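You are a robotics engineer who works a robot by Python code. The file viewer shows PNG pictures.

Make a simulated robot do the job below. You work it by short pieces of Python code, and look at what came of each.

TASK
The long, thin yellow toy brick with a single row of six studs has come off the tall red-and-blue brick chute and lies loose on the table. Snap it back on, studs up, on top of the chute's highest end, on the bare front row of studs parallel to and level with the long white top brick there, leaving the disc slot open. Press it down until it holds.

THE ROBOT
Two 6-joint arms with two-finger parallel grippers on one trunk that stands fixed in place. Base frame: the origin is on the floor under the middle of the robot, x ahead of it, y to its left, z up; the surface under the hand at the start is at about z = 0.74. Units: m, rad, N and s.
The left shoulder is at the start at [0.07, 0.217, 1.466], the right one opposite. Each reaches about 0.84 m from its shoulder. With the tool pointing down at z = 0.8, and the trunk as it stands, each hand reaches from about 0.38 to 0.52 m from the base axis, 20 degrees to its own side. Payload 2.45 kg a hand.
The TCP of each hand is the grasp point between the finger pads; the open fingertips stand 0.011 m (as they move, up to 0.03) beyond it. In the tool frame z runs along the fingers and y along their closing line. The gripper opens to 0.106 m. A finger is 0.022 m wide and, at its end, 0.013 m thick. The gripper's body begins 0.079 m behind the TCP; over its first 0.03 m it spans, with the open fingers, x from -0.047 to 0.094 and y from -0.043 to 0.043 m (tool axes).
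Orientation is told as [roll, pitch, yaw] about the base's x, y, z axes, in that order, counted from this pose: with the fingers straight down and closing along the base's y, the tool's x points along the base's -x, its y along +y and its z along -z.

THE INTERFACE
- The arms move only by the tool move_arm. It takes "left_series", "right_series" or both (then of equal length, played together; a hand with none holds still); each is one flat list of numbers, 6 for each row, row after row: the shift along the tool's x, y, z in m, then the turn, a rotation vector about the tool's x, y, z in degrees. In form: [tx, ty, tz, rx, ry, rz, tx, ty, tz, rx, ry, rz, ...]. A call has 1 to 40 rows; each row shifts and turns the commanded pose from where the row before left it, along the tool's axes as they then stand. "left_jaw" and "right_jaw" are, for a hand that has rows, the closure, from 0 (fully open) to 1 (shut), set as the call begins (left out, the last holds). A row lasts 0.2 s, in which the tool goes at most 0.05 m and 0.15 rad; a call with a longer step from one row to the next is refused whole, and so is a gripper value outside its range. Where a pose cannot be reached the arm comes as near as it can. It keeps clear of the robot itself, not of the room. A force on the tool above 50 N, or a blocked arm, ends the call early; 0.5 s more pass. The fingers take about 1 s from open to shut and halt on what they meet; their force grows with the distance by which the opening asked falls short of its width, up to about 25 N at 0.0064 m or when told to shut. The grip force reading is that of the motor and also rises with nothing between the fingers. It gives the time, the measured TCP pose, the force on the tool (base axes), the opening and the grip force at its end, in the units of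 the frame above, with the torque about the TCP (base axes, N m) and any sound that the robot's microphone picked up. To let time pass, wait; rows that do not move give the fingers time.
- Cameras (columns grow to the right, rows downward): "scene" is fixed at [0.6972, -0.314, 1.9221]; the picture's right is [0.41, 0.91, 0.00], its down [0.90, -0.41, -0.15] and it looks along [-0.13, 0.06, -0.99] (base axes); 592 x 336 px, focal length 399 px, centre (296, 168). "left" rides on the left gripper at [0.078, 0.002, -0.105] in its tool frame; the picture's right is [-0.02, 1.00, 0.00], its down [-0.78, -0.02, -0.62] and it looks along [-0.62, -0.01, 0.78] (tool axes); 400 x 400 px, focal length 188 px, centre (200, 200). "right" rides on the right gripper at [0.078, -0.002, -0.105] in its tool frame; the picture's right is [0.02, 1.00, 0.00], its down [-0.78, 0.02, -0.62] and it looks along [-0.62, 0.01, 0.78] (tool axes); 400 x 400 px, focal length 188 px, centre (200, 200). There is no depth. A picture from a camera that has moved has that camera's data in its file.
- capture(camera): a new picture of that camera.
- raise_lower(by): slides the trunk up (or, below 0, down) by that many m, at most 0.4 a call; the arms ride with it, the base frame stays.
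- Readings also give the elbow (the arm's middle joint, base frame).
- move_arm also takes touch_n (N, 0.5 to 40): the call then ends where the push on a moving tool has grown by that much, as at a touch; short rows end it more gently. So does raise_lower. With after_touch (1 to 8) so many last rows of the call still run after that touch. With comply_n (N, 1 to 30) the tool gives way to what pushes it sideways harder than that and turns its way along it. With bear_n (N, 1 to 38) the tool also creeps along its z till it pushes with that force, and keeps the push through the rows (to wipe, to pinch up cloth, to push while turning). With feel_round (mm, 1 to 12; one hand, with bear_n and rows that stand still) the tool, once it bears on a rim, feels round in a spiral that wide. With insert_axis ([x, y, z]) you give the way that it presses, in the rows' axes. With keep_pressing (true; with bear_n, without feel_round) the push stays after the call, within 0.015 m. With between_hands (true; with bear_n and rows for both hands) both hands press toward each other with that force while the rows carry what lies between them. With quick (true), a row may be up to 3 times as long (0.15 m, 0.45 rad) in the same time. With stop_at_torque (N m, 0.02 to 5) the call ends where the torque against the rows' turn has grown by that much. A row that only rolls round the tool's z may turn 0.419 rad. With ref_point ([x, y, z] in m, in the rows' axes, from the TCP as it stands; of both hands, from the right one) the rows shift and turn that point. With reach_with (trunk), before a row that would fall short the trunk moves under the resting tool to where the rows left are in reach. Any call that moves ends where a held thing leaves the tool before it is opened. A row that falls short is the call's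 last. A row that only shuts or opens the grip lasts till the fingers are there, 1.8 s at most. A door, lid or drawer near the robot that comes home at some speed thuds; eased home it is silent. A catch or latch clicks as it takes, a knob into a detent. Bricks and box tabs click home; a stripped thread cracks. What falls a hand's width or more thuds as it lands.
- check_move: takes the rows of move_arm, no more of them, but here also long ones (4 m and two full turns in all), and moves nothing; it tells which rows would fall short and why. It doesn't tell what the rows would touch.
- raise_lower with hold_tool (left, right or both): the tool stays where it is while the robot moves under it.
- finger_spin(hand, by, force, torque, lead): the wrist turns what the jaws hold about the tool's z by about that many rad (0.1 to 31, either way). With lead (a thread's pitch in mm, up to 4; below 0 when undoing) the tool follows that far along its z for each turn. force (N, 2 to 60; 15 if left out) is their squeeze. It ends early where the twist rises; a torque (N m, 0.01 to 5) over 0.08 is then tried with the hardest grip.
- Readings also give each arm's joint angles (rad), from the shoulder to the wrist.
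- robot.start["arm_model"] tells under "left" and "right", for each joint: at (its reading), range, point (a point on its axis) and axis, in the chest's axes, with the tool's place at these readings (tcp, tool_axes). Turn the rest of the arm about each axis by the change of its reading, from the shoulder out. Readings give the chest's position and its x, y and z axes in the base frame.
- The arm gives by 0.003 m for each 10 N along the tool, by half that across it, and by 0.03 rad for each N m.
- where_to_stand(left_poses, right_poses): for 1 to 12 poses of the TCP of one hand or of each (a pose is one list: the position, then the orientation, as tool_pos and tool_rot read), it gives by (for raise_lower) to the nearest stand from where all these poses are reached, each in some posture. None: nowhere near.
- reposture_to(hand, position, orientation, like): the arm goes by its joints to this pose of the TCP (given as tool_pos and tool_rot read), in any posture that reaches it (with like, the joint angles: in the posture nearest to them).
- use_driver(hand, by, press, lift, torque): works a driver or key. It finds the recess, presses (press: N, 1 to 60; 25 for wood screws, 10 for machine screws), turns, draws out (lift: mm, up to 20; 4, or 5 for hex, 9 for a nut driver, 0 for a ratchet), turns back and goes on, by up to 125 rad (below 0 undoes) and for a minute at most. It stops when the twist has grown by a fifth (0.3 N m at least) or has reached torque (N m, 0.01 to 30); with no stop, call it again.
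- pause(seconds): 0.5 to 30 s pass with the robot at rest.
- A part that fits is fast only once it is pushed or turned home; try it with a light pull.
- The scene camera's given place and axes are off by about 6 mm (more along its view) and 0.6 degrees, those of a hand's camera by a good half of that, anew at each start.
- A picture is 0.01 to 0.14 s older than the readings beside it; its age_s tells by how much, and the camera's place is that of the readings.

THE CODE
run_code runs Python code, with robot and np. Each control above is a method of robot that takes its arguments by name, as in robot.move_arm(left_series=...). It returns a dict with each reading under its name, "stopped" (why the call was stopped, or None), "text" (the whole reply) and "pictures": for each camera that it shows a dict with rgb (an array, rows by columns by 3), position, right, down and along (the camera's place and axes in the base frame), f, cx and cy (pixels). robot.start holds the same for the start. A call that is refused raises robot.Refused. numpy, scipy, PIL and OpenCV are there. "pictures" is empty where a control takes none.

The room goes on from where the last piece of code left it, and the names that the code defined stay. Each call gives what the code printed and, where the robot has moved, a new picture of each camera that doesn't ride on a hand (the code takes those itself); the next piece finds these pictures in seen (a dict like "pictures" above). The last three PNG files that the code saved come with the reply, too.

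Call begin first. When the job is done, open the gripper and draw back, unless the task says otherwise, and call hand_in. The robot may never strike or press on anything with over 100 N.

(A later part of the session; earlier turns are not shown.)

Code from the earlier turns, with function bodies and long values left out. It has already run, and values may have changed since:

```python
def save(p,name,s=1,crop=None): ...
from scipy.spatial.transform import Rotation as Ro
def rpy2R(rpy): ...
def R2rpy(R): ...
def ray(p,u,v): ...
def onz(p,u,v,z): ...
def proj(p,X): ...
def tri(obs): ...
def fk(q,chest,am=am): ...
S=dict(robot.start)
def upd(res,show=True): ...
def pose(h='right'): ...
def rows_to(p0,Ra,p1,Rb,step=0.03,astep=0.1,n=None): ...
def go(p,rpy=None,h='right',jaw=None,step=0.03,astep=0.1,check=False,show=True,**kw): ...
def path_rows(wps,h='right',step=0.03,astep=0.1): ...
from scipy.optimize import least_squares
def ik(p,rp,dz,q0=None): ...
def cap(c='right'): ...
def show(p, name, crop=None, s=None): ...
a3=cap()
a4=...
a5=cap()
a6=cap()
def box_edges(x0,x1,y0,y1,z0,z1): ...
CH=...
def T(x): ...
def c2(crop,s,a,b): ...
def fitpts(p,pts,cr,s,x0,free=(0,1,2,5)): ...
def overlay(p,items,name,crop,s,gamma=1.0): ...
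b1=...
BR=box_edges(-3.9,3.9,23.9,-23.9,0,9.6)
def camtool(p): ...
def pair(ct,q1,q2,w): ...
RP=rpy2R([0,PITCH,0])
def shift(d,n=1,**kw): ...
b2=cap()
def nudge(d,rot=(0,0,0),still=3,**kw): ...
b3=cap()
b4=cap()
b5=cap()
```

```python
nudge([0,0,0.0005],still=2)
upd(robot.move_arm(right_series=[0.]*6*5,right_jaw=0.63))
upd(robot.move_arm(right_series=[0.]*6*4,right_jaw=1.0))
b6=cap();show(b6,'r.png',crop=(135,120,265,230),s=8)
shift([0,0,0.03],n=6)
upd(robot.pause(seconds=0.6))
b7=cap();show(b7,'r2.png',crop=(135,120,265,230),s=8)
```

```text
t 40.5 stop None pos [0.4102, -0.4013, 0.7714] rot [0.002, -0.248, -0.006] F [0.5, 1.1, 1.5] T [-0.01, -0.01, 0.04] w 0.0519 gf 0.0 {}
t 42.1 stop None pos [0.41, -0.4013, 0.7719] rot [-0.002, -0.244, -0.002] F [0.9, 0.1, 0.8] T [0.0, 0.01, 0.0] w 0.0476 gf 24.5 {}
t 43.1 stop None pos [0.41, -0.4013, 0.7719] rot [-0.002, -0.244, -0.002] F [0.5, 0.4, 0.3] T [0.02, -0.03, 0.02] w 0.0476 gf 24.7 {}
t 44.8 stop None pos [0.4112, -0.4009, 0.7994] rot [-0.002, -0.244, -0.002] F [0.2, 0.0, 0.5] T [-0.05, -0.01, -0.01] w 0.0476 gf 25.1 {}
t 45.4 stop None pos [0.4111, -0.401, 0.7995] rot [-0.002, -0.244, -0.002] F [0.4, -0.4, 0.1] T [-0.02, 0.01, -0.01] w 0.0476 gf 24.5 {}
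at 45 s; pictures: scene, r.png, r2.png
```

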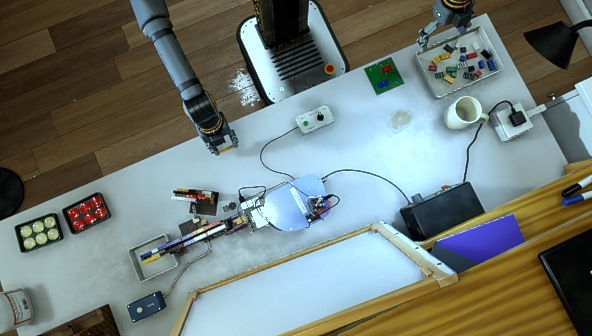

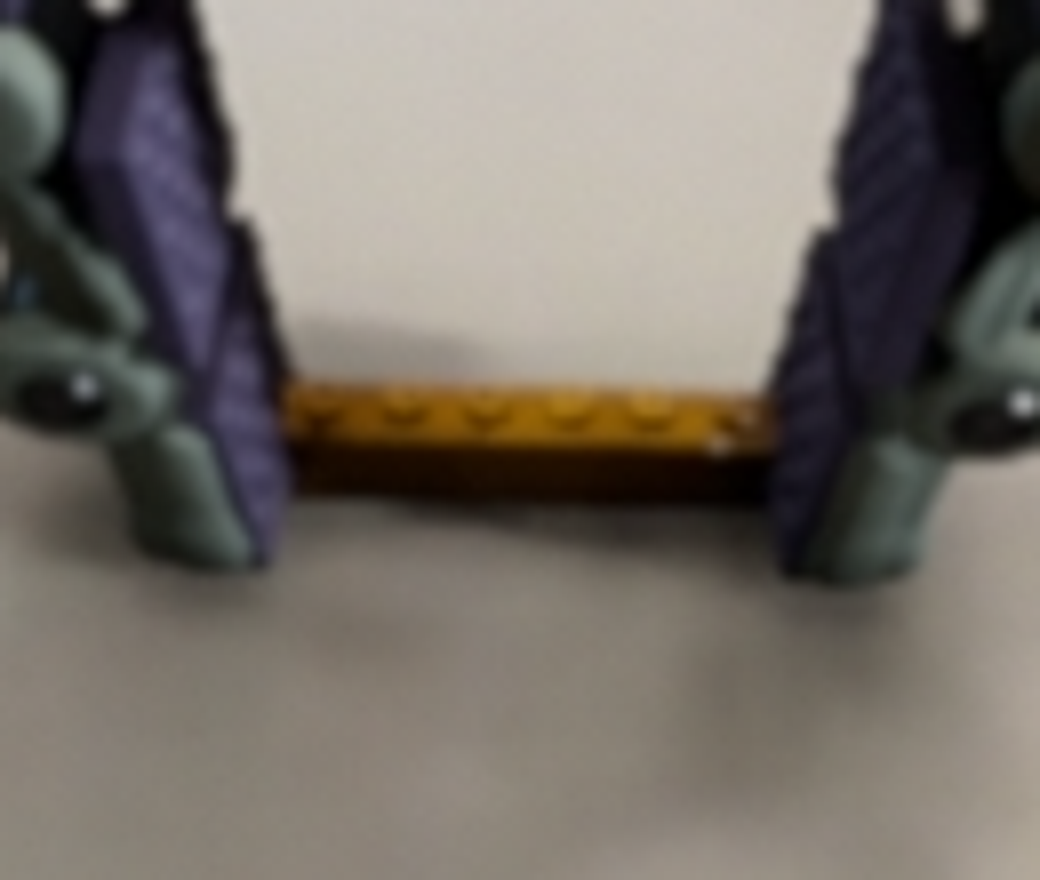

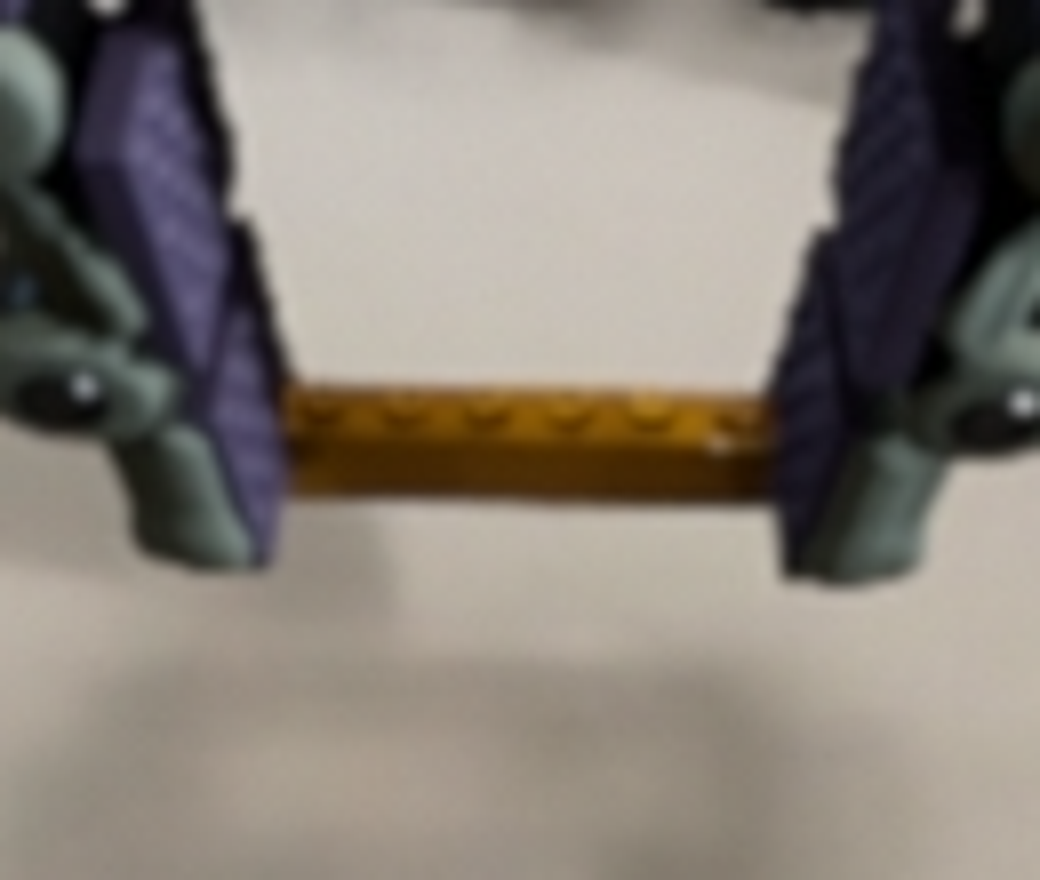

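```python
RG=rpy2R([-0.002,-0.244,-0.002])
rows=path_rows([([0.42,-0.385,0.86],RG),([0.47,-0.385,0.97],RG),([0.56,-0.46,1.01],RG)])
res=robot.check_move(right_series=rows);print(res['text'])
if 'every row' in res['text']:
    upd(robot.move_arm(right_series=rows))
    res=upd(robot.raise_lower(by=-0.05));print(res['left_tool_pos'],res['left_contact_force'])
    upd(robot.pause(seconds=0.6))
    res=go([0.603,-0.507,0.94],RG,check=True)
    if 'every row' in res['text']:
        go([0.603,-0.507,0.94],RG,step=0.015)
        upd(robot.pause(seconds=0.8))
        c1=cap();show(c1,'r.png',s=2.5);show(c1,'r2.png',crop=(120,90,265,210),s=8)
```

```text
every row is in reach
t 48.7 stop None pos [0.5559, -0.4606, 1.0129] rot [0.001, -0.244, -0.001] F [0.2, -0.2, 0.4] T [0.0, 0.02, 0.02] w 0.0476 gf 24.7 {}
t 50.1 stop None pos [0.5561, -0.4592, 0.9636] rot [0.001, -0.244, -0.001] F [0.1, -0.3, 0.0] T [-0.01, -0.02, -0.01] w 0.0476 gf 24.3 {}
[0.4196, 0.2399, 0.9017] [0.3, -0.4, 0.5]
t 50.7 stop None pos [0.5564, -0.4597, 0.9632] rot [0.001, -0.244, -0.001] F [0.3, -0.6, -0.4] T [0.02, 0.01, 0.03] w 0.0476 gf 24.3 {}
every row is in reach
t 52.3 stop None pos [0.6026, -0.5074, 0.9395] rot [0.001, -0.244, -0.001] F [0.2, -1.2, -0.2] T [-0.02, 0.0, -0.03] w 0.0476 gf 24.8 {}
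t 53.1 stop None pos [0.6028, -0.5072, 0.9393] rot [0.001, -0.244, -0.001] F [0.7, -0.4, -0.8] T [-0.03, 0.03, 0.01] w 0.0476 gf 24.5 {}
at 53 s; pictures: scene, r.png, r2.png
```

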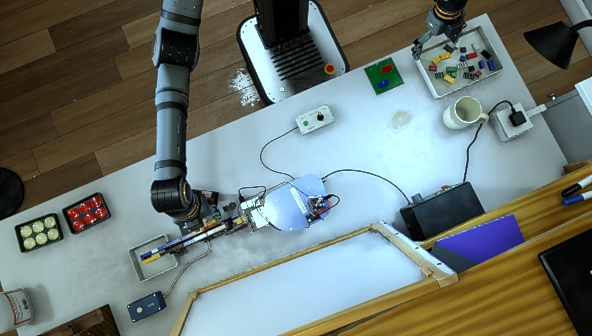

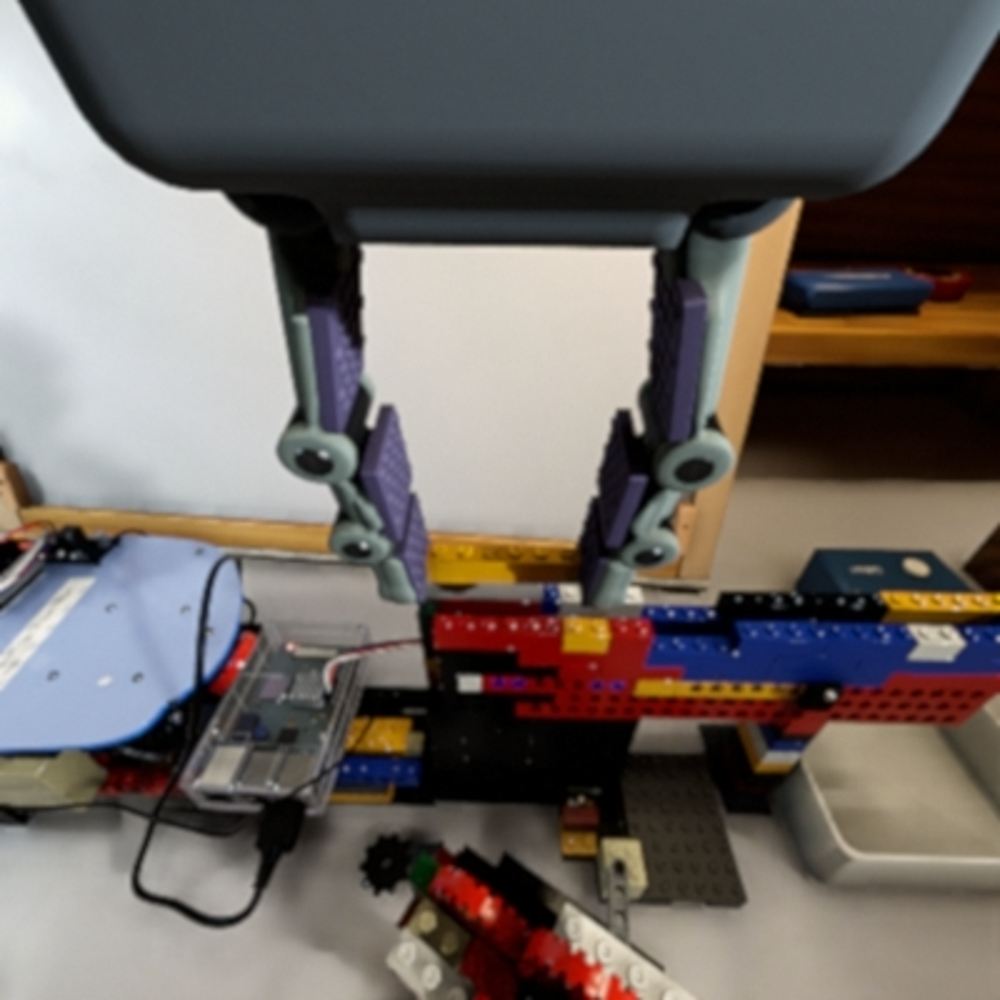

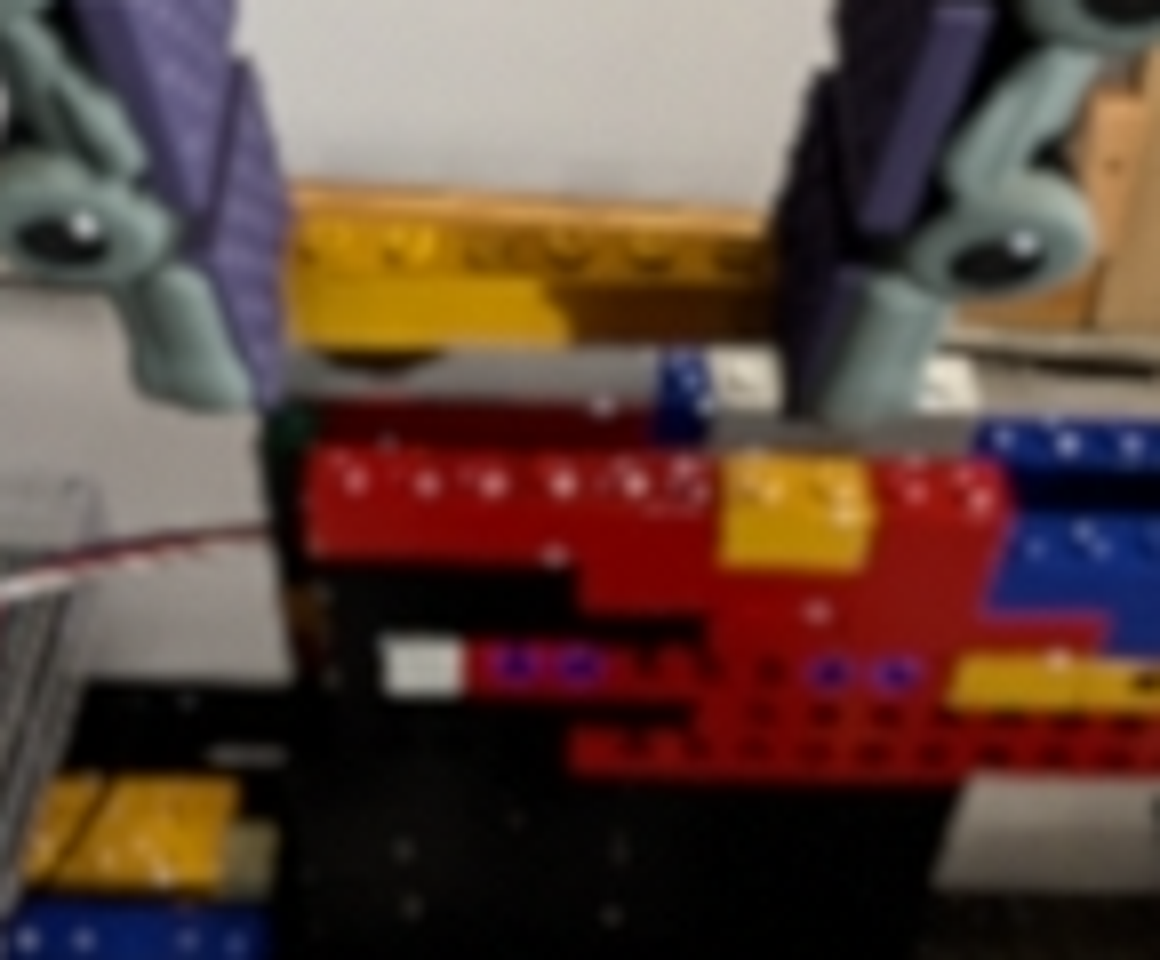

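```python
from scipy.ndimage import map_coordinates
def E(a,b): return (np.array(a)/1000.,np.array(b)/1000.)
def Yi(i): return 4-8*i   # boundary after index i
xf=-3.9
CE=[E((xf,Yi(0)-2,-9.6),(xf,Yi(4)+2,-9.6)),      # red/black
    E((xf,Yi(4),-11.5),(xf,Yi(4),-17.5)),
    E((xf,Yi(4)-2,-19.2),(xf,Yi(6)+2,-19.2)),
    E((xf,Yi(6),-21.5),(xf,Yi(6),-26.5)),
    E((xf,Yi(6),-2),(xf,Yi(6),-8)),E((xf,Yi(8),-2),(xf,Yi(8),-8)),E((xf,Yi(6)-2,-9.6),(xf,Yi(8)+2,-9.6)),
    E((xf,Yi(1),-31),(xf,Yi(1),-36)),E((xf,Yi(2),-31),(xf,Yi(2),-36)),
    E((xf,Yi(1)-2,-28.8),(xf,Yi(2)+2,-28.8)),E((xf,Yi(1)-2,-38.4),(xf,Yi(2)+2,-38.4)),
    E((xf,Yi(4),-50),(xf,Yi(4),-55.5)),E((xf,Yi(4)-3,-57.6),(xf,Yi(10),-57.6)),
    E((xf,Yi(13),-57.6),(xf,Yi(18),-57.6)),
    E((xf,Yi(10),-12),(xf,Yi(10),-26)),
    E((xf,Yi(10),-31),(xf,Yi(10),-36)),
    E((xf,Yi(0),-2),(xf,Yi(0),-8)),
   ]
def edge_meas(p,x,edges,half=3.0,step=1.2):
    t,Rr=T(x);img=np.asarray(p['rgb']).astype(float);out=[]
    for k,(A,B) in enumerate(edges):
        qa,qb=proj(p,t+Rr@A),proj(p,t+Rr@B);L=np.linalg.norm(qb-qa);d=(qb-qa)/L;nrm=np.array([-d[1],d[0]])
        for s in np.linspace(0,1,max(2,int(L/step))):
            M=A+s*(B-A);q=proj(p,t+Rr@M);ts=np.linspace(-half,half,int(half*8)+1)
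            uv=q+ts[:,None]*nrm-0.5
            if uv.min()<1 or uv.max()>398: continue
            pr=np.stack([map_coordinates(img[:,:,c],[uv[:,1],uv[:,0]],order=1) for c in range(3)],1)
            c0,c1=pr[:3].mean(0),pr[-3:].mean(0);dv=c1-c0
            if np.linalg.norm(dv)<25: continue
            a=(pr-c0)@dv/(dv@dv)
            cr_=np.where((a[:-1]<.5)&(a[1:]>=.5))[0]
            if len(cr_)!=1: continue
            i=cr_[0];t0=ts[i]+(ts[1]-ts[0])*(.5-a[i])/(a[i+1]-a[i])
            pol=((c1**2-c0**2)@np.abs(dv))/((c1**2+c0**2)@np.abs(dv))
            out.append((k,M,q+t0*nrm,nrm,pol,t0))
    return out
def edge_fit(p,x0,edges,free=(0,1,2,5),it=4,bias=True,half=3.0,verbose=False):
    x=np.array(x0,float);free=list(free)
    for _ in range(it):
        m=edge_meas(p,x,edges,half)
        M=np.array([a[1] for a in m]);Q=np.array([a[2] for a in m]);N=np.array([a[3] for a in m]);P=np.array([a[4] for a in m])
        def f(y):
            xx=x.copy();xx[free]=y[:-1];t,Rr=T(xx)
            return np.r_[((proj(p,t+M@Rr.T)-Q)*N).sum(1)-y[-1]*P,(0.1 if bias else 100)*y[-1]]
        so=least_squares(f,np.r_[x[free],0],loss='soft_l1',f_scale=0.3,x_scale=np.r_[[.001 if i<3 else .01 for i in free],.3]);x[free]=so.x[:-1]
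    if verbose:
        K=np.array([a[0] for a in m]);print({int(k):round(float(so.fun[:-1][K==k].mean()),2) for k in set(K)})
    return x,round(so.x[-1],2),round(float(np.sqrt(np.mean(so.fun**2))),2),len(m)
x0=np.array([0.611,-0.488,0.878,0,0,-0.003])
overlay(c1,[(x0,CE,(0,255,0))],'r.png',(60,80,250,190),6,0.7)
for p in (a3,a4,a5,a6,c1):
    print(edge_fit(p,x0,CE,verbose=True))
```

```text
{0: 0.07, 1: 0.15, 2: 0.07, 3: 0.34, 4: 0.14, 5: -0.3, 6: -0.09, 7: 0.07, 8: -0.25, 9: -0.03, 10: 0.14, 11: 0.02, 12: -0.19, 13: 0.08, 14: -0.05, 15: -0.08, 16: 0.11}
(array([ 0.6114, -0.488 ,  0.8788,  0.    ,  0.    , -0.0062]), np.float64(0.84), 0.28, 143)
{0: 0.06, 1: 0.21, 2: 0.14, 3: 0.14, 4: 0.12, 5: -0.41, 6: -0.01, 7: -0.01, 8: 0.07, 9: 0.1, 10: -0.14, 11: -0.0, 12: -0.18, 13: 0.05, 14: -0.11, 15: -0.03, 16: 0.16}
(array([ 0.6117, -0.4878,  0.8776,  0.    ,  0.    , -0.0082]), np.float64(0.83), 0.27, 187)
{0: 0.13, 1: 0.25, 2: 0.02, 3: 0.28, 4: 0.26, 5: -0.27, 6: -0.14, 7: -0.05, 8: -0.2, 9: 0.09, 10: 0.06, 11: -0.01, 12: -0.22, 13: 0.16, 14: -0.53, 15: -0.01, 16: 0.13}
(array([ 0.6115, -0.4871,  0.8779,  0.    ,  0.    , -0.0078]), np.float64(0.85), 0.32, 206)
{0: 0.03, 1: 0.2, 2: -0.06, 3: 0.38, 4: 0.12, 5: -0.43, 6: 0.04, 7: 0.02, 8: -0.31, 9: 0.12, 10: 0.09, 11: 0.08, 12: -0.16, 13: 0.04, 14: -0.16, 15: 0.05, 16: 0.11}
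(array([ 0.6127, -0.4884,  0.8783,  0.    ,  0.    , -0.0067]), np.float64(0.89), 0.28, 164)
{0: 0.07, 1: 0.04, 2: 0.13, 3: 0.39, 4: 0.12, 5: -0.34, 6: -0.02, 7: 0.0, 8: 0.07, 9: -0.26, 10: -0.07, 11: 0.15, 12: -0.14, 13: 0.07, 14: -0.28, 15: -0.06, 16: 0.09}
(array([ 0.612 , -0.4881,  0.8786,  0.    ,  0.    , -0.0091]), np.float64(0.91), 0.37, 141)
at 53 s; pictures: r.png
```

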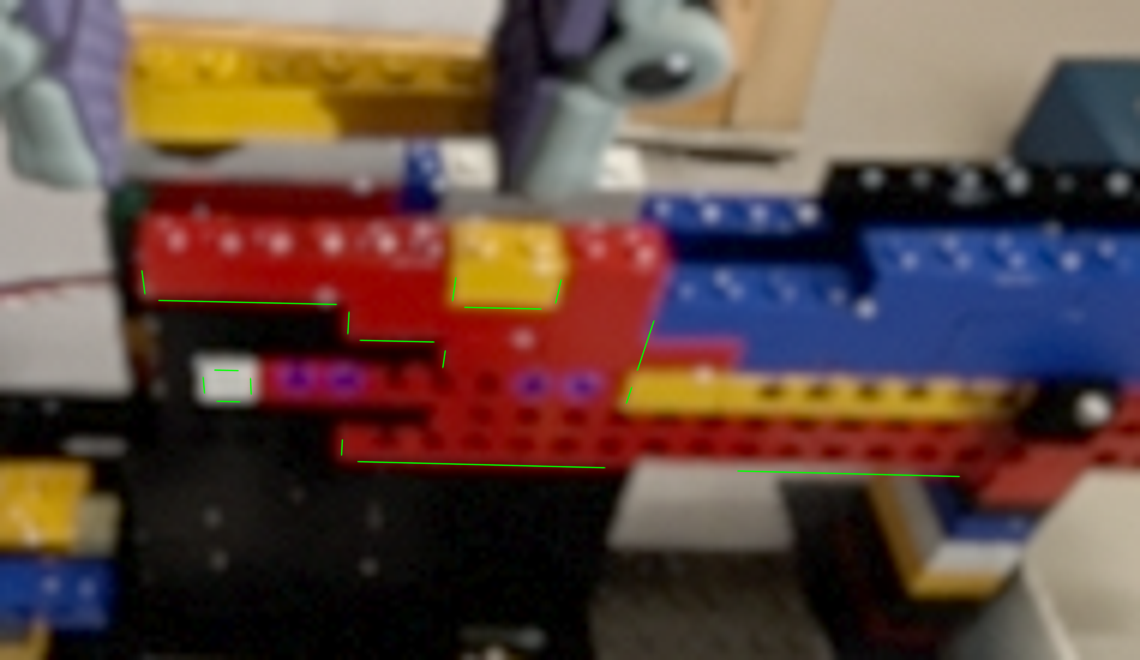

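```python
def lin(p):
    a=np.asarray(p['rgb']).astype(float)/255
    return np.where(a<.04045,a/12.92,((a+.055)/1.055)**2.4)*255
def edge_meas(p,x,edges,half=3.0,step=1.2):
    t,Rr=T(x);img=lin(p);out=[]
    for k,(A,B) in enumerate(edges):
        qa,qb=proj(p,t+Rr@A),proj(p,t+Rr@B);L=np.linalg.norm(qb-qa);d=(qb-qa)/L;nrm=np.array([-d[1],d[0]])
        for s in np.linspace(0,1,max(2,int(L/step))):
            M=A+s*(B-A);q=proj(p,t+Rr@M);ts=np.linspace(-half,half,int(half*8)+1)
            uv=q+ts[:,None]*nrm-0.5
            if uv.min()<1 or uv.max()>398: continue
            pr=np.stack([map_coordinates(img[:,:,c],[uv[:,1],uv[:,0]],order=1) for c in range(3)],1)
            c0,c1=pr[:3].mean(0),pr[-3:].mean(0);dv=c1-c0
            if np.linalg.norm(dv)<10: continue
            a=(pr-c0)@dv/(dv@dv)
            cr_=np.where((a[:-1]<.5)&(a[1:]>=.5))[0]
            if len(cr_)!=1: continue
            i=cr_[0];t0=ts[i]+(ts[1]-ts[0])*(.5-a[i])/(a[i+1]-a[i])
            pol=((c1-c0)@np.abs(dv))/((c1+c0)@np.abs(dv))
            out.append((k,M,q+t0*nrm,nrm,pol,t0))
    return out
CE[14]=E((xf,Yi(10),-11.5),(xf,Yi(10),-17))
CE2=CE+[E((xf,Yi(12),-21.5),(xf,Yi(12),-26.5)),E((xf,Yi(13),-28.8),(xf,Yi(18),-28.8))]
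for p in (a3,a4,a5,a6,c1):
    print(edge_fit(p,x0,CE2,verbose=True), edge_fit(p,x0,CE2,free=range(6))[0])
BE=[E((-3.9,21,0),(-3.9,-21,0)),E((-3.9,21,9.6),(-3.9,-21,9.6)),E((3.9,21,9.6),(3.9,-21,9.6)),
    E((-3.9,23.9,2),(-3.9,23.9,8)),E((-3.9,-23.9,2),(-3.9,-23.9,8)),E((-2.5,23.9,9.6),(2.5,23.9,9.6)),E((-2.5,-23.9,9.6),(2.5,-23.9,9.6))]
for nm,p in (('b1',b1),('b2',b2),('b3',b3),('b4',b4),('b5',b5),('b6',b6)):
    print(nm,edge_fit(p,[0.4175,-0.4016,0.740,0,0,0],BE,verbose=True,half=2.5,bias=False))
```

```text
{0: 0.09, 1: 0.28, 2: 0.0, 3: 0.16, 4: 0.02, 5: -0.42, 6: -0.27, 7: 0.19, 8: -0.08, 9: 0.19, 10: 0.29, 11: -0.07, 12: -0.32, 13: -0.12, 14: -0.24, 15: -0.34, 16: 0.3, 17: 0.01, 18: 0.2}
(array([ 0.6105, -0.4879,  0.8797,  0.    ,  0.    , -0.002 ]), np.float64(0.19), 0.37, 175) [ 0.6112 -0.4881  0.8791  0.0041  0.0113  0.0022]
{0: 0.12, 1: 0.29, 2: 0.19, 3: 0.11, 4: 0.11, 5: -0.65, 6: -0.25, 7: 0.19, 8: 0.07, 9: 0.03, 10: -0.01, 11: 0.07, 12: -0.29, 13: -0.38, 14: -0.6, 15: -0.17, 16: 0.48, 17: -0.59, 18: 0.42}
(array([ 0.6113, -0.4878,  0.8784,  0.    ,  0.    , -0.0059]), np.float64(0.36), 0.47, 229) [ 0.612  -0.4879  0.8772  0.0002  0.0125 -0.0032]
{0: 0.11, 1: 0.36, 2: 0.06, 3: 0.27, 4: 0.22, 5: -0.52, 6: -0.31, 7: 0.07, 8: -0.08, 9: 0.09, 10: 0.15, 11: 0.09, 12: -0.25, 13: -0.71, 14: -0.62, 15: -0.22, 16: 0.36, 17: -0.95, 18: 0.54}
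(array([ 0.6112, -0.4871,  0.8784,  0.    ,  0.    , -0.0076]), np.float64(0.33), 0.58, 252) [ 0.612  -0.4871  0.8775 -0.0003  0.0128 -0.005 ]
{0: 0.04, 1: 0.31, 2: -0.14, 3: 0.23, 4: 0.05, 5: -0.64, 6: -0.16, 7: 0.2, 8: -0.18, 9: 0.33, 10: 0.28, 11: 0.06, 12: -0.26, 13: -0.3, 14: -0.53, 15: -0.16, 16: 0.38, 17: -0.18, 18: 0.39}
(array([ 0.6119, -0.4882,  0.8792,  0.    ,  0.    , -0.0027]), np.float64(0.27), 0.46, 203) [ 0.6129 -0.4884  0.8782 -0.0002  0.0133 -0.0011]
{0: 0.07, 1: 0.17, 2: 0.12, 3: 0.22, 4: -0.01, 5: -0.54, 6: -0.16, 7: 0.07, 8: 0.12, 9: -0.31, 10: -0.01, 11: 0.13, 12: -0.19, 13: -0.44, 14: -0.7, 15: -0.37, 16: 0.24, 17: 0.2, 18: 0.25}
(array([ 0.6115, -0.4881,  0.8794,  0.    ,  0.    , -0.0086]), np.float64(0.38), 0.55, 171) [ 0.6126 -0.4881  0.8778 -0.0014  0.0149 -0.0065]
{0: 0.03, 1: -0.19, 2: 0.09, 3: -0.02, 4: 0.1, 5: -0.01, 6: -0.05}
b1 (array([ 0.4155, -0.4013,  0.7414,  0.    ,  0.    , -0.0069]), np.float64(0.0), 0.23, 128)
{0: 0.21, 1: -0.31, 2: 0.03, 3: 0.22, 4: -0.17, 5: 0.07, 6: -0.11}
b2 (array([ 0.4165, -0.4016,  0.7404,  0.    ,  0.    , -0.0114]), np.float64(0.0), 0.27, 124)
{0: 0.2, 1: -0.3, 2: 0.04, 3: 0.19, 4: -0.2, 5: 0.1, 6: -0.1}
b3 (array([ 0.4149, -0.4016,  0.7394,  0.    ,  0.    , -0.0131]), np.float64(0.0), 0.26, 124)
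{0: -0.14, 1: -0.1, 2: 0.08, 3: 0.12, 4: 0.25, 5: -0.57, 6: -0.08}
b4 (array([ 0.4127, -0.4022,  0.7419,  0.    ,  0.    , -0.0163]), np.float64(-0.0), 0.35, 144)
{0: -0.08, 1: 0.65, 2: -0.03, 3: 0.19, 4: 0.95, 5: -0.27, 6: -1.21}
b5 (array([ 0.4131, -0.4023,  0.7418,  0.    ,  0.    ,  0.0745]), np.float64(-0.0), 0.94, 120)
{0: -0.31, 1: -0.04, 2: 0.06, 3: -0.27, 5: -0.11, 6: 0.51}
b6 (array([ 0.4141, -0.4021,  0.7419,  0.    ,  0.    , -0.0117]), np.float64(-0.0), 0.45, 139)
at 53 s; pictures: none, as the robot has not moved
```

```python
def w2t(p,x):
    Rt=rpy2R(p['tr']);t,Rr=T(x);return Rt.T@(t-p['tp']),Rt.T@Rr
def t2w(p,tb):
    Rt=rpy2R(p['tr']);return np.r_[p['tp']+Rt@tb[0],Ro.from_matrix(Rt@tb[1]).as_rotvec()]
xb6=np.array([0.4141,-0.4021,0.7419,0,0,-0.0117])
tb=w2t(b6,xb6);print(tb)
xx=edge_fit(b7,t2w(b7,tb),BE,verbose=True,half=2.5,bias=False);print(xx,t2w(b7,tb));print(w2t(b7,xx[0]))
# stud spacing as a check of the depth
def studscale(p,x,X=-2.0,Z=10.2):
    t,Rr=T(x);ys=np.linspace(-20,20,161)
    uv=proj(p,np.array([t+Rr@np.array([X,y,Z])/1000 for y in ys]))-.5
    g=map_coordinates(np.asarray(p['rgb'])[:,:,0].astype(float),[uv[:,1],uv[:,0]],order=3)
    best=[]
    for per in np.linspace(7.5,8.5,101):
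        A=np.c_[np.cos(2*np.pi*ys/per),np.sin(2*np.pi*ys/per),np.vander(ys/20,4)]
        c,res_,_,_=np.linalg.lstsq(A,g,rcond=None);best.append((res_[0],per,np.arctan2(c[1],c[0])/2/np.pi*per,np.hypot(c[0],c[1])))
    return np.round(min(best),2)
for X in (-2.8,-2.2,-1.6): print(studscale(b7,t2w(b7,tb),X),studscale(b6,xb6,X))
overlay(b7,[(t2w(b7,tb),BR,(0,255,255))],'r2.png',(155,150,245,195),12,0.7)
go([0.6055,-0.507,0.919],RG,step=0.005,touch_n=3)
upd(robot.pause(seconds=0.8))
c2_=cap()
xc=edge_fit(c2_,[0.612,-0.488,0.878,0,0.012,-0.003],CE2,free=(0,1,2,5));print(xc)
xbw=t2w(c2_,tb);print('brick',xbw,'rel',T(xc[0])[1].T@(xbw[:3]-xc[0][:3])-[0,-0.02,0])
overlay(c2_,[(xc[0],CH[14:],(0,255,0)),(xbw,BR,(0,255,255))],'r.png',(130,110,260,200),9,0.8)
```

```text
(array([ 0.0033, -0.0007,  0.0301]), array([[-0.9703, -0.0094, -0.2416],
       [-0.0092,  1.    , -0.0019],
       [ 0.2416,  0.0003, -0.9704]]))
{0: 0.07, 1: -0.1, 2: -0.04, 3: 0.06, 4: -0.4, 5: 0.31, 6: -0.26}
(array([ 0.4179, -0.4025,  0.7679, -0.    , -0.    , -0.0106]), np.float64(0.0), 0.26, 135) [ 0.4152 -0.4018  0.7695 -0.     -0.     -0.0117]
(array([ 0.001 , -0.0014,  0.0323]), array([[-0.9703, -0.0084, -0.2416],
       [-0.0082,  1.    , -0.0019],
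       [ 0.2416,  0.0001, -0.9704]]))
[2861.48    8.13   -1.58    7.04] [3282.94    7.88   -0.35   16.96]
[2324.47    8.01   -1.49   12.14] [3455.81    7.89   -0.4    21.58]
[1947.69    8.01   -1.52   17.93] [4747.93    7.88   -0.47   19.93]
t 55.4 stop None pos [0.6054, -0.5086, 0.9187] rot [-0.006, -0.241, 0.001] F [0.0, -0.4, -0.1] T [0.01, -0.03, -0.01] w 0.0476 gf 24.8 {}
t 56.2 stop None pos [0.6051, -0.5088, 0.9187] rot [-0.006, -0.241, 0.001] F [-0.8, -0.2, -0.3] T [0.04, 0.01, -0.01] w 0.0476 gf 24.4 {}
(array([ 0.6117, -0.488 ,  0.8786,  0.    ,  0.012 , -0.0017]), np.float64(0.26), 0.35, 184)
brick [ 0.6091 -0.5097  0.8887 -0.0039  0.003  -0.0097] rel [-0.0026 -0.0017  0.0101]
at 56 s; pictures: scene, r2.png, r.png
```

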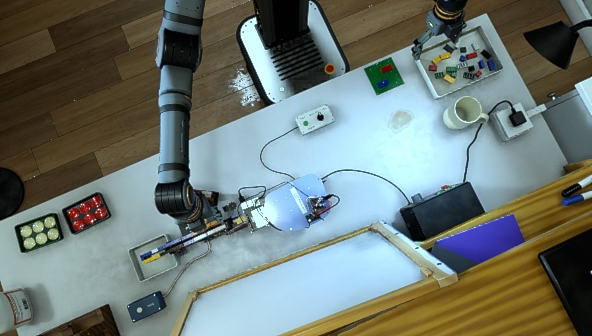

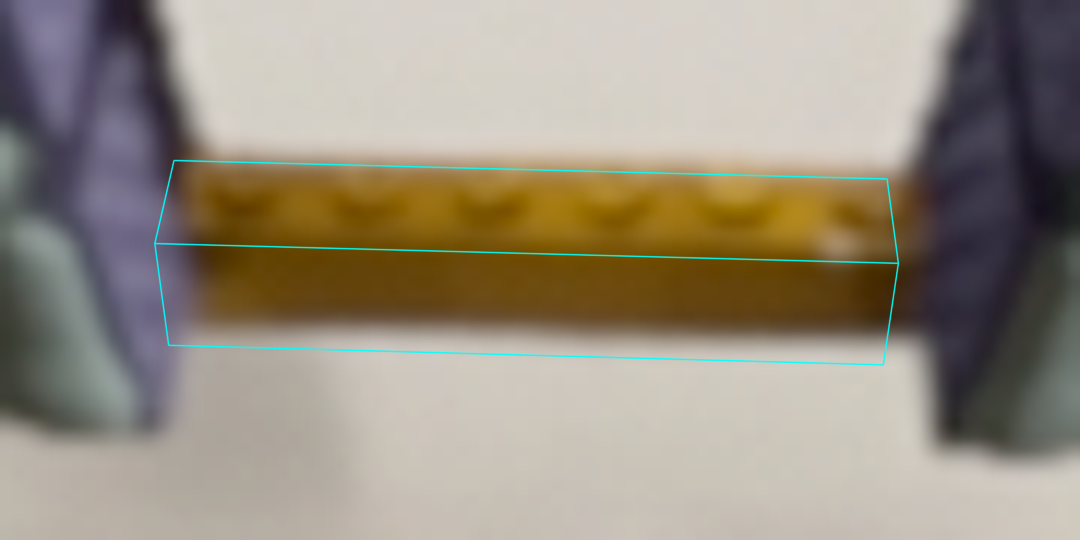

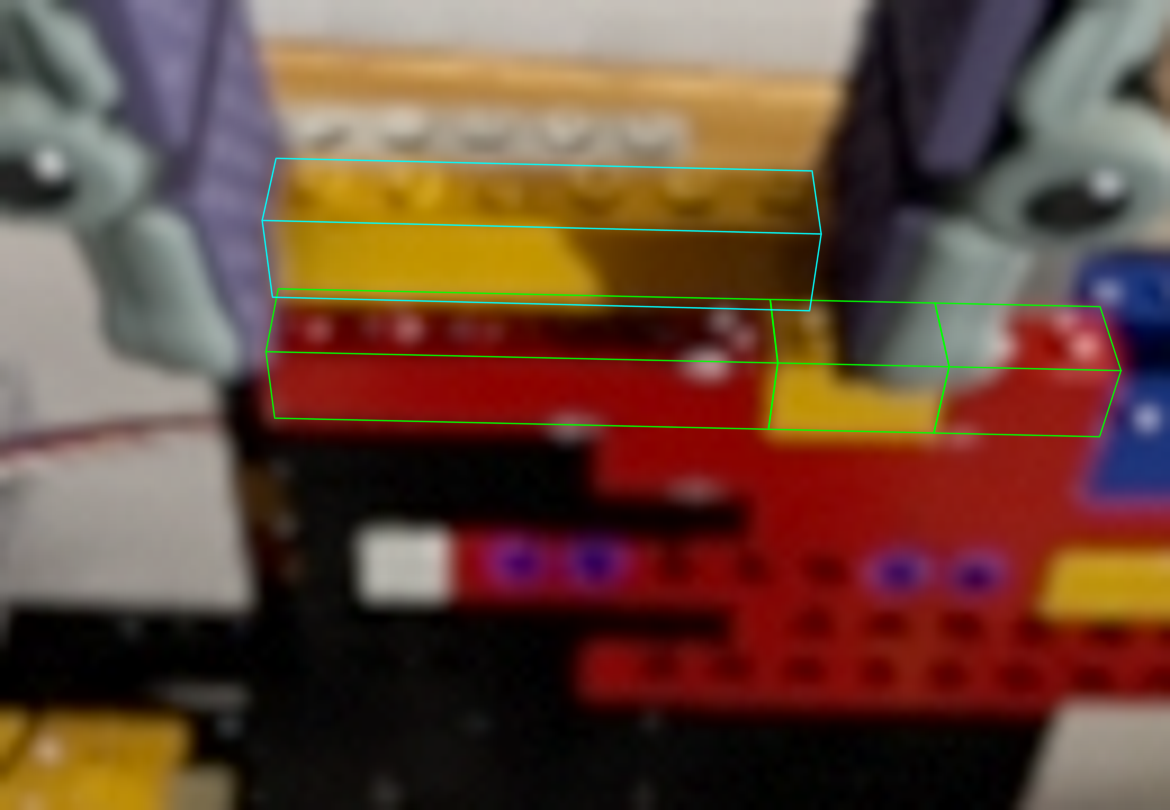

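```python
def camR(p): return np.c_[p['right'],p['down'],p['along']]
def w2c(p,x):
    t,Rr=T(x);Rc=camR(p);return Rc.T@(t-p['position']),Rc.T@Rr
def c2w(p,tc):
    Rc=camR(p);return np.r_[p['position']+Rc@tc[0],Ro.from_matrix(Rc@tc[1]).as_rotvec()]
xb7=xx[0]
bc=w2c(b7,xb7);print(bc)
for X in (-2.2,-1.6): print(studscale(b7,xb7,X))
for p in (b6,c1,c2_):
    print(studscale(p,c2w(p,bc),-1.6))
def rel(p,Zs,bc,verbose=False):
    xc=edge_fit(p,[0.612,-0.488,0.878,0,0.012,-0.003],CE2,free=(0,1,2,3,5),verbose=verbose)[0]
    t,Rr=T(xc);xw=c2w(p,bc);tb_,Rb=T(xw)
    print('chute',xc,'direct rel',(Rr.T@(tb_-t)-[0,-0.02,0])*1000,'rot',Ro.from_matrix(Rr.T@Rb).as_rotvec())
    o=Rr.T@(p['position']-t)
    for Z in Zs:
        out=[]
        for y in (0.02,0,-0.02):
            e=Rr.T@(tb_+Rb@np.array([-0.0039,y,0])-t);e=o+(e-o)*(Z/1000-o[2])/(e[2]-o[2])
            out.append((e-[-0.0039,-0.02+y,0])*1000)
        print(' Z',Z,np.round(out,2).tolist())
    return xc,xw
xc,xw=rel(c2_,(8.2,9.2,10.2),bc,True)
_=rel(c1,(29.8,),bc)
overlay(b7,[(xb7,BR,(0,255,255))],'r2.png',(155,150,245,195),12,0.7)
overlay(c2_,[(xc,CH[14:],(0,255,0)),(xw,BR,(0,255,255))],'r.png',(130,110,260,200),9,0.8)
```

```text
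(array([ 0.0002, -0.025 ,  0.1567]), array([[-0.0283,  0.9996, -0.0077],
       [ 0.6089,  0.0233,  0.7929],
       [ 0.7928,  0.0177, -0.6093]]))
[2708.1     8.14   -0.87   20.52]
[5332.03    8.14   -0.94   17.42]
[3766.14    8.16   -0.96   18.77]
[18996.14     8.47    -0.23    16.26]
[16088.12     8.5     -0.08    15.16]
{0: -0.01, 1: 0.17, 2: -0.04, 3: 0.07, 4: 0.03, 5: 0.04, 6: -0.51, 7: -0.01, 8: -0.17, 9: 0.23, 10: 0.17, 11: -0.0, 12: -0.02, 13: -0.04, 14: -0.09, 15: 0.28, 16: -0.22, 17: 0.09, 18: 0.09}
chute [ 0.6115 -0.4881  0.8788  0.0055  0.012   0.0024] direct rel [ 0.0245 -1.2613  7.6389] rot [-0.0068 -0.0095 -0.0116]
 Z 8.2 [[-0.42, -1.35, 8.2], [-0.53, -1.22, 8.2], [-0.64, -1.13, 8.2]]
 Z 9.2 [[-1.35, -1.53, 9.2], [-1.46, -1.22, 9.2], [-1.57, -0.96, 9.2]]
 Z 10.2 [[-2.28, -1.7, 10.2], [-2.39, -1.22, 10.2], [-2.5, -0.79, 10.2]]
chute [ 0.6125 -0.4881  0.878  -0.0017  0.012  -0.0075] direct rel [-1.9006  0.2153 27.9042] rot [ 0.0052 -0.0124 -0.0007]
 Z 29.8 [[-3.61, -0.15, 29.8], [-3.72, 0.17, 29.8], [-3.83, 0.53, 29.8]]
at 56 s; pictures: r2.png, r.png
```

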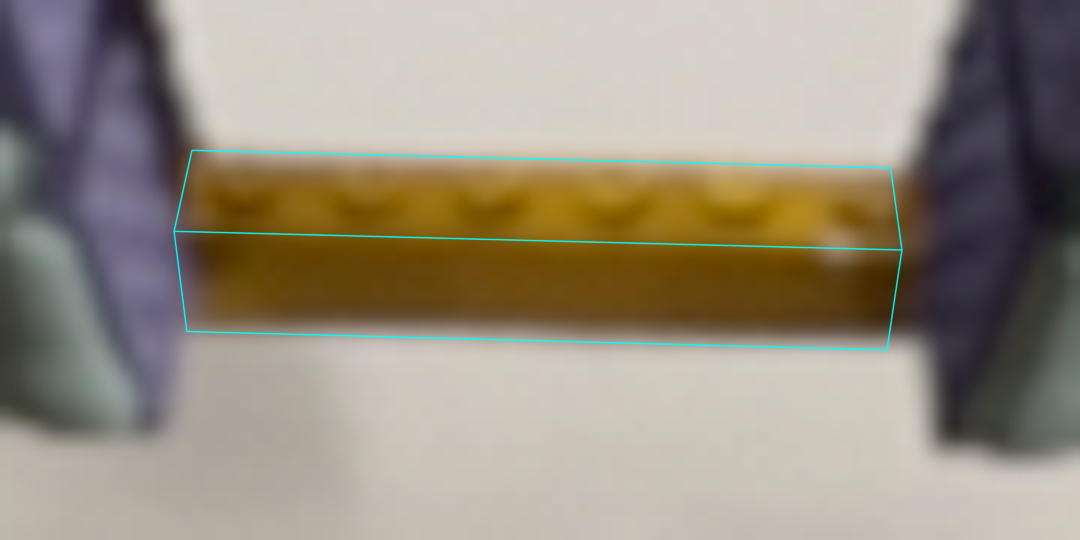

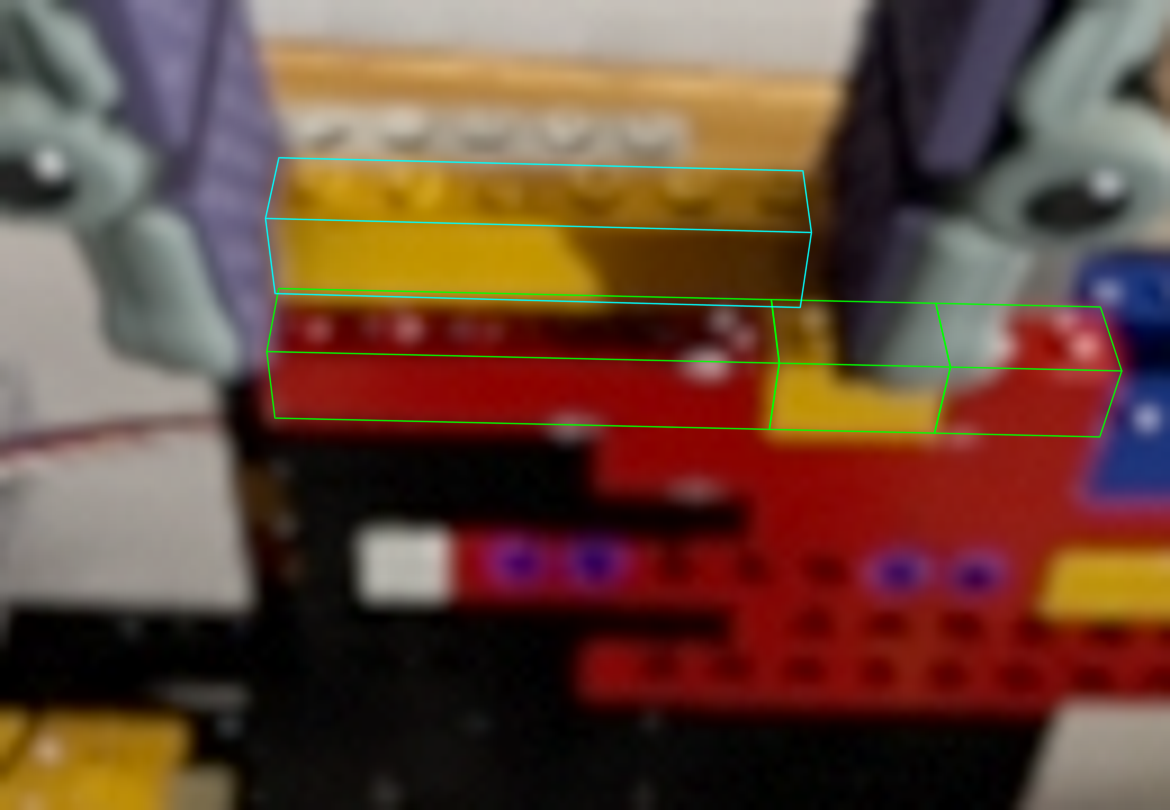

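```python
t_,R_=bc
e_=t_+R_@np.array([-0.0039,0,0])
e2=e_*8/8.145
bc2=(e2-R_@np.array([-0.0039,0.0009,0]),R_)
print(studscale(b7,c2w(b7,bc2),-2.2),studscale(b6,c2w(b6,bc2),-2.2))
print(edge_fit(b7,c2w(b7,bc2),BE[:3],free=(0,2,5),verbose=True,half=2.5,bias=False),c2w(b7,bc2))
print([np.round(np.mean([m[5] for m in edge_meas(p,c2w(p,bc2),BE[:1],2.5)]),2) for p in (b7,c1,c2_)])
xc,xw=rel(c2_,(9.2,),bc2)
overlay(b7,[(c2w(b7,bc2),BR,(0,255,255))],'r2.png',(155,150,245,195),12,1.5)
overlay(c2_,[(xc,CH[14:]+CE2,(0,255,0)),(xw,BR,(0,255,255))],'r.png',(130,110,260,200),9,1.6)
```

```text
[5055.11    7.99    0.     21.37] [3961.55    8.     -0.01   21.87]
{0: 0.02, 1: -0.11, 2: 0.02}
(array([ 0.4189, -0.4034,  0.7669, -0.    ,  0.    , -0.0109]), np.float64(0.0), 0.23, 124) [ 0.4161 -0.4034  0.77   -0.      0.     -0.0106]
[np.float64(-0.08), np.float64(-0.0), np.float64(0.21)]
chute [ 0.6115 -0.4881  0.8788  0.0055  0.012   0.0024] direct rel [-1.877  -2.1677  9.6795] rot [-0.0068 -0.0095 -0.0116]
 Z 9.2 [[-1.36, -2.07, 9.2], [-1.47, -2.12, 9.2], [-1.57, -2.23, 9.2]]
at 56 s; pictures: r2.png, r.png
```

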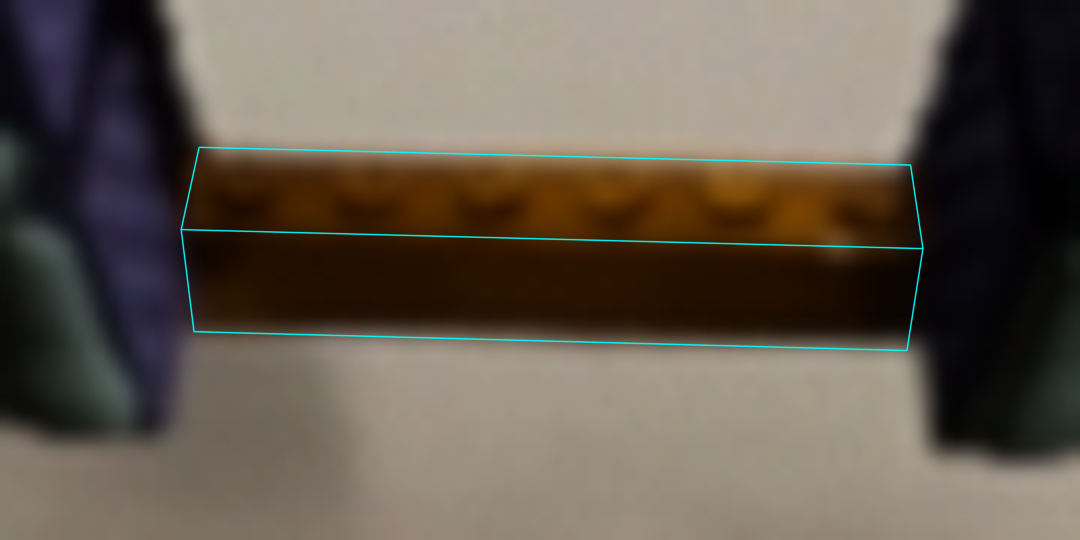

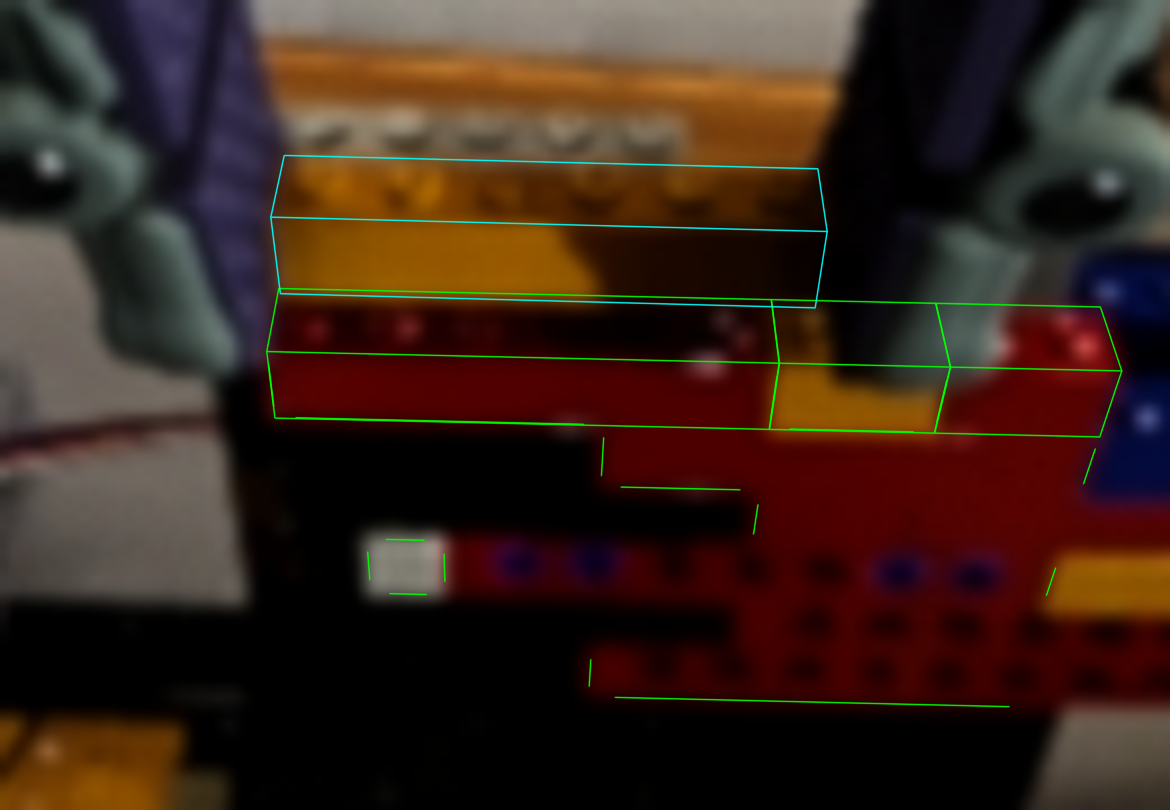

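```python
nudge([0.0016,0.002,-0.005],rot=(0.004,0,0.003),still=4,touch_n=3)
upd(robot.pause(seconds=0.6))
c3=cap()
xc,xw=rel(c3,((S['right_tool_pos'][2]-0.9093)*1000,),bc2)
overlay(c3,[(xc,CH[14:],(0,255,0)),(xw,BR,(0,255,255))],'r.png',(130,110,260,200),9,1.0)
```

```text
t 57.3 stop None pos [0.6065, -0.5055, 0.9142] rot [-0.006, -0.241, 0.001] F [0.2, 0.0, -0.4] T [-0.02, -0.01, 0.0] w 0.0476 gf 24.5 {}
t 57.9 stop None pos [0.6064, -0.5054, 0.9141] rot [-0.006, -0.241, 0.001] F [-0.2, 0.2, -0.4] T [-0.01, 0.0, 0.02] w 0.0476 gf 24.3 {}
chute [ 0.6115 -0.4872  0.8791  0.0114  0.012   0.0058] direct rel [-0.6031  1.1245  3.2361] rot [-0.014  -0.0076 -0.0154]
 Z 4.8000000000000265 [[-2.03, 0.88, 4.8], [-2.08, 1.21, 4.8], [-2.13, 1.44, 4.8]]
at 58 s; pictures: scene, r.png
```

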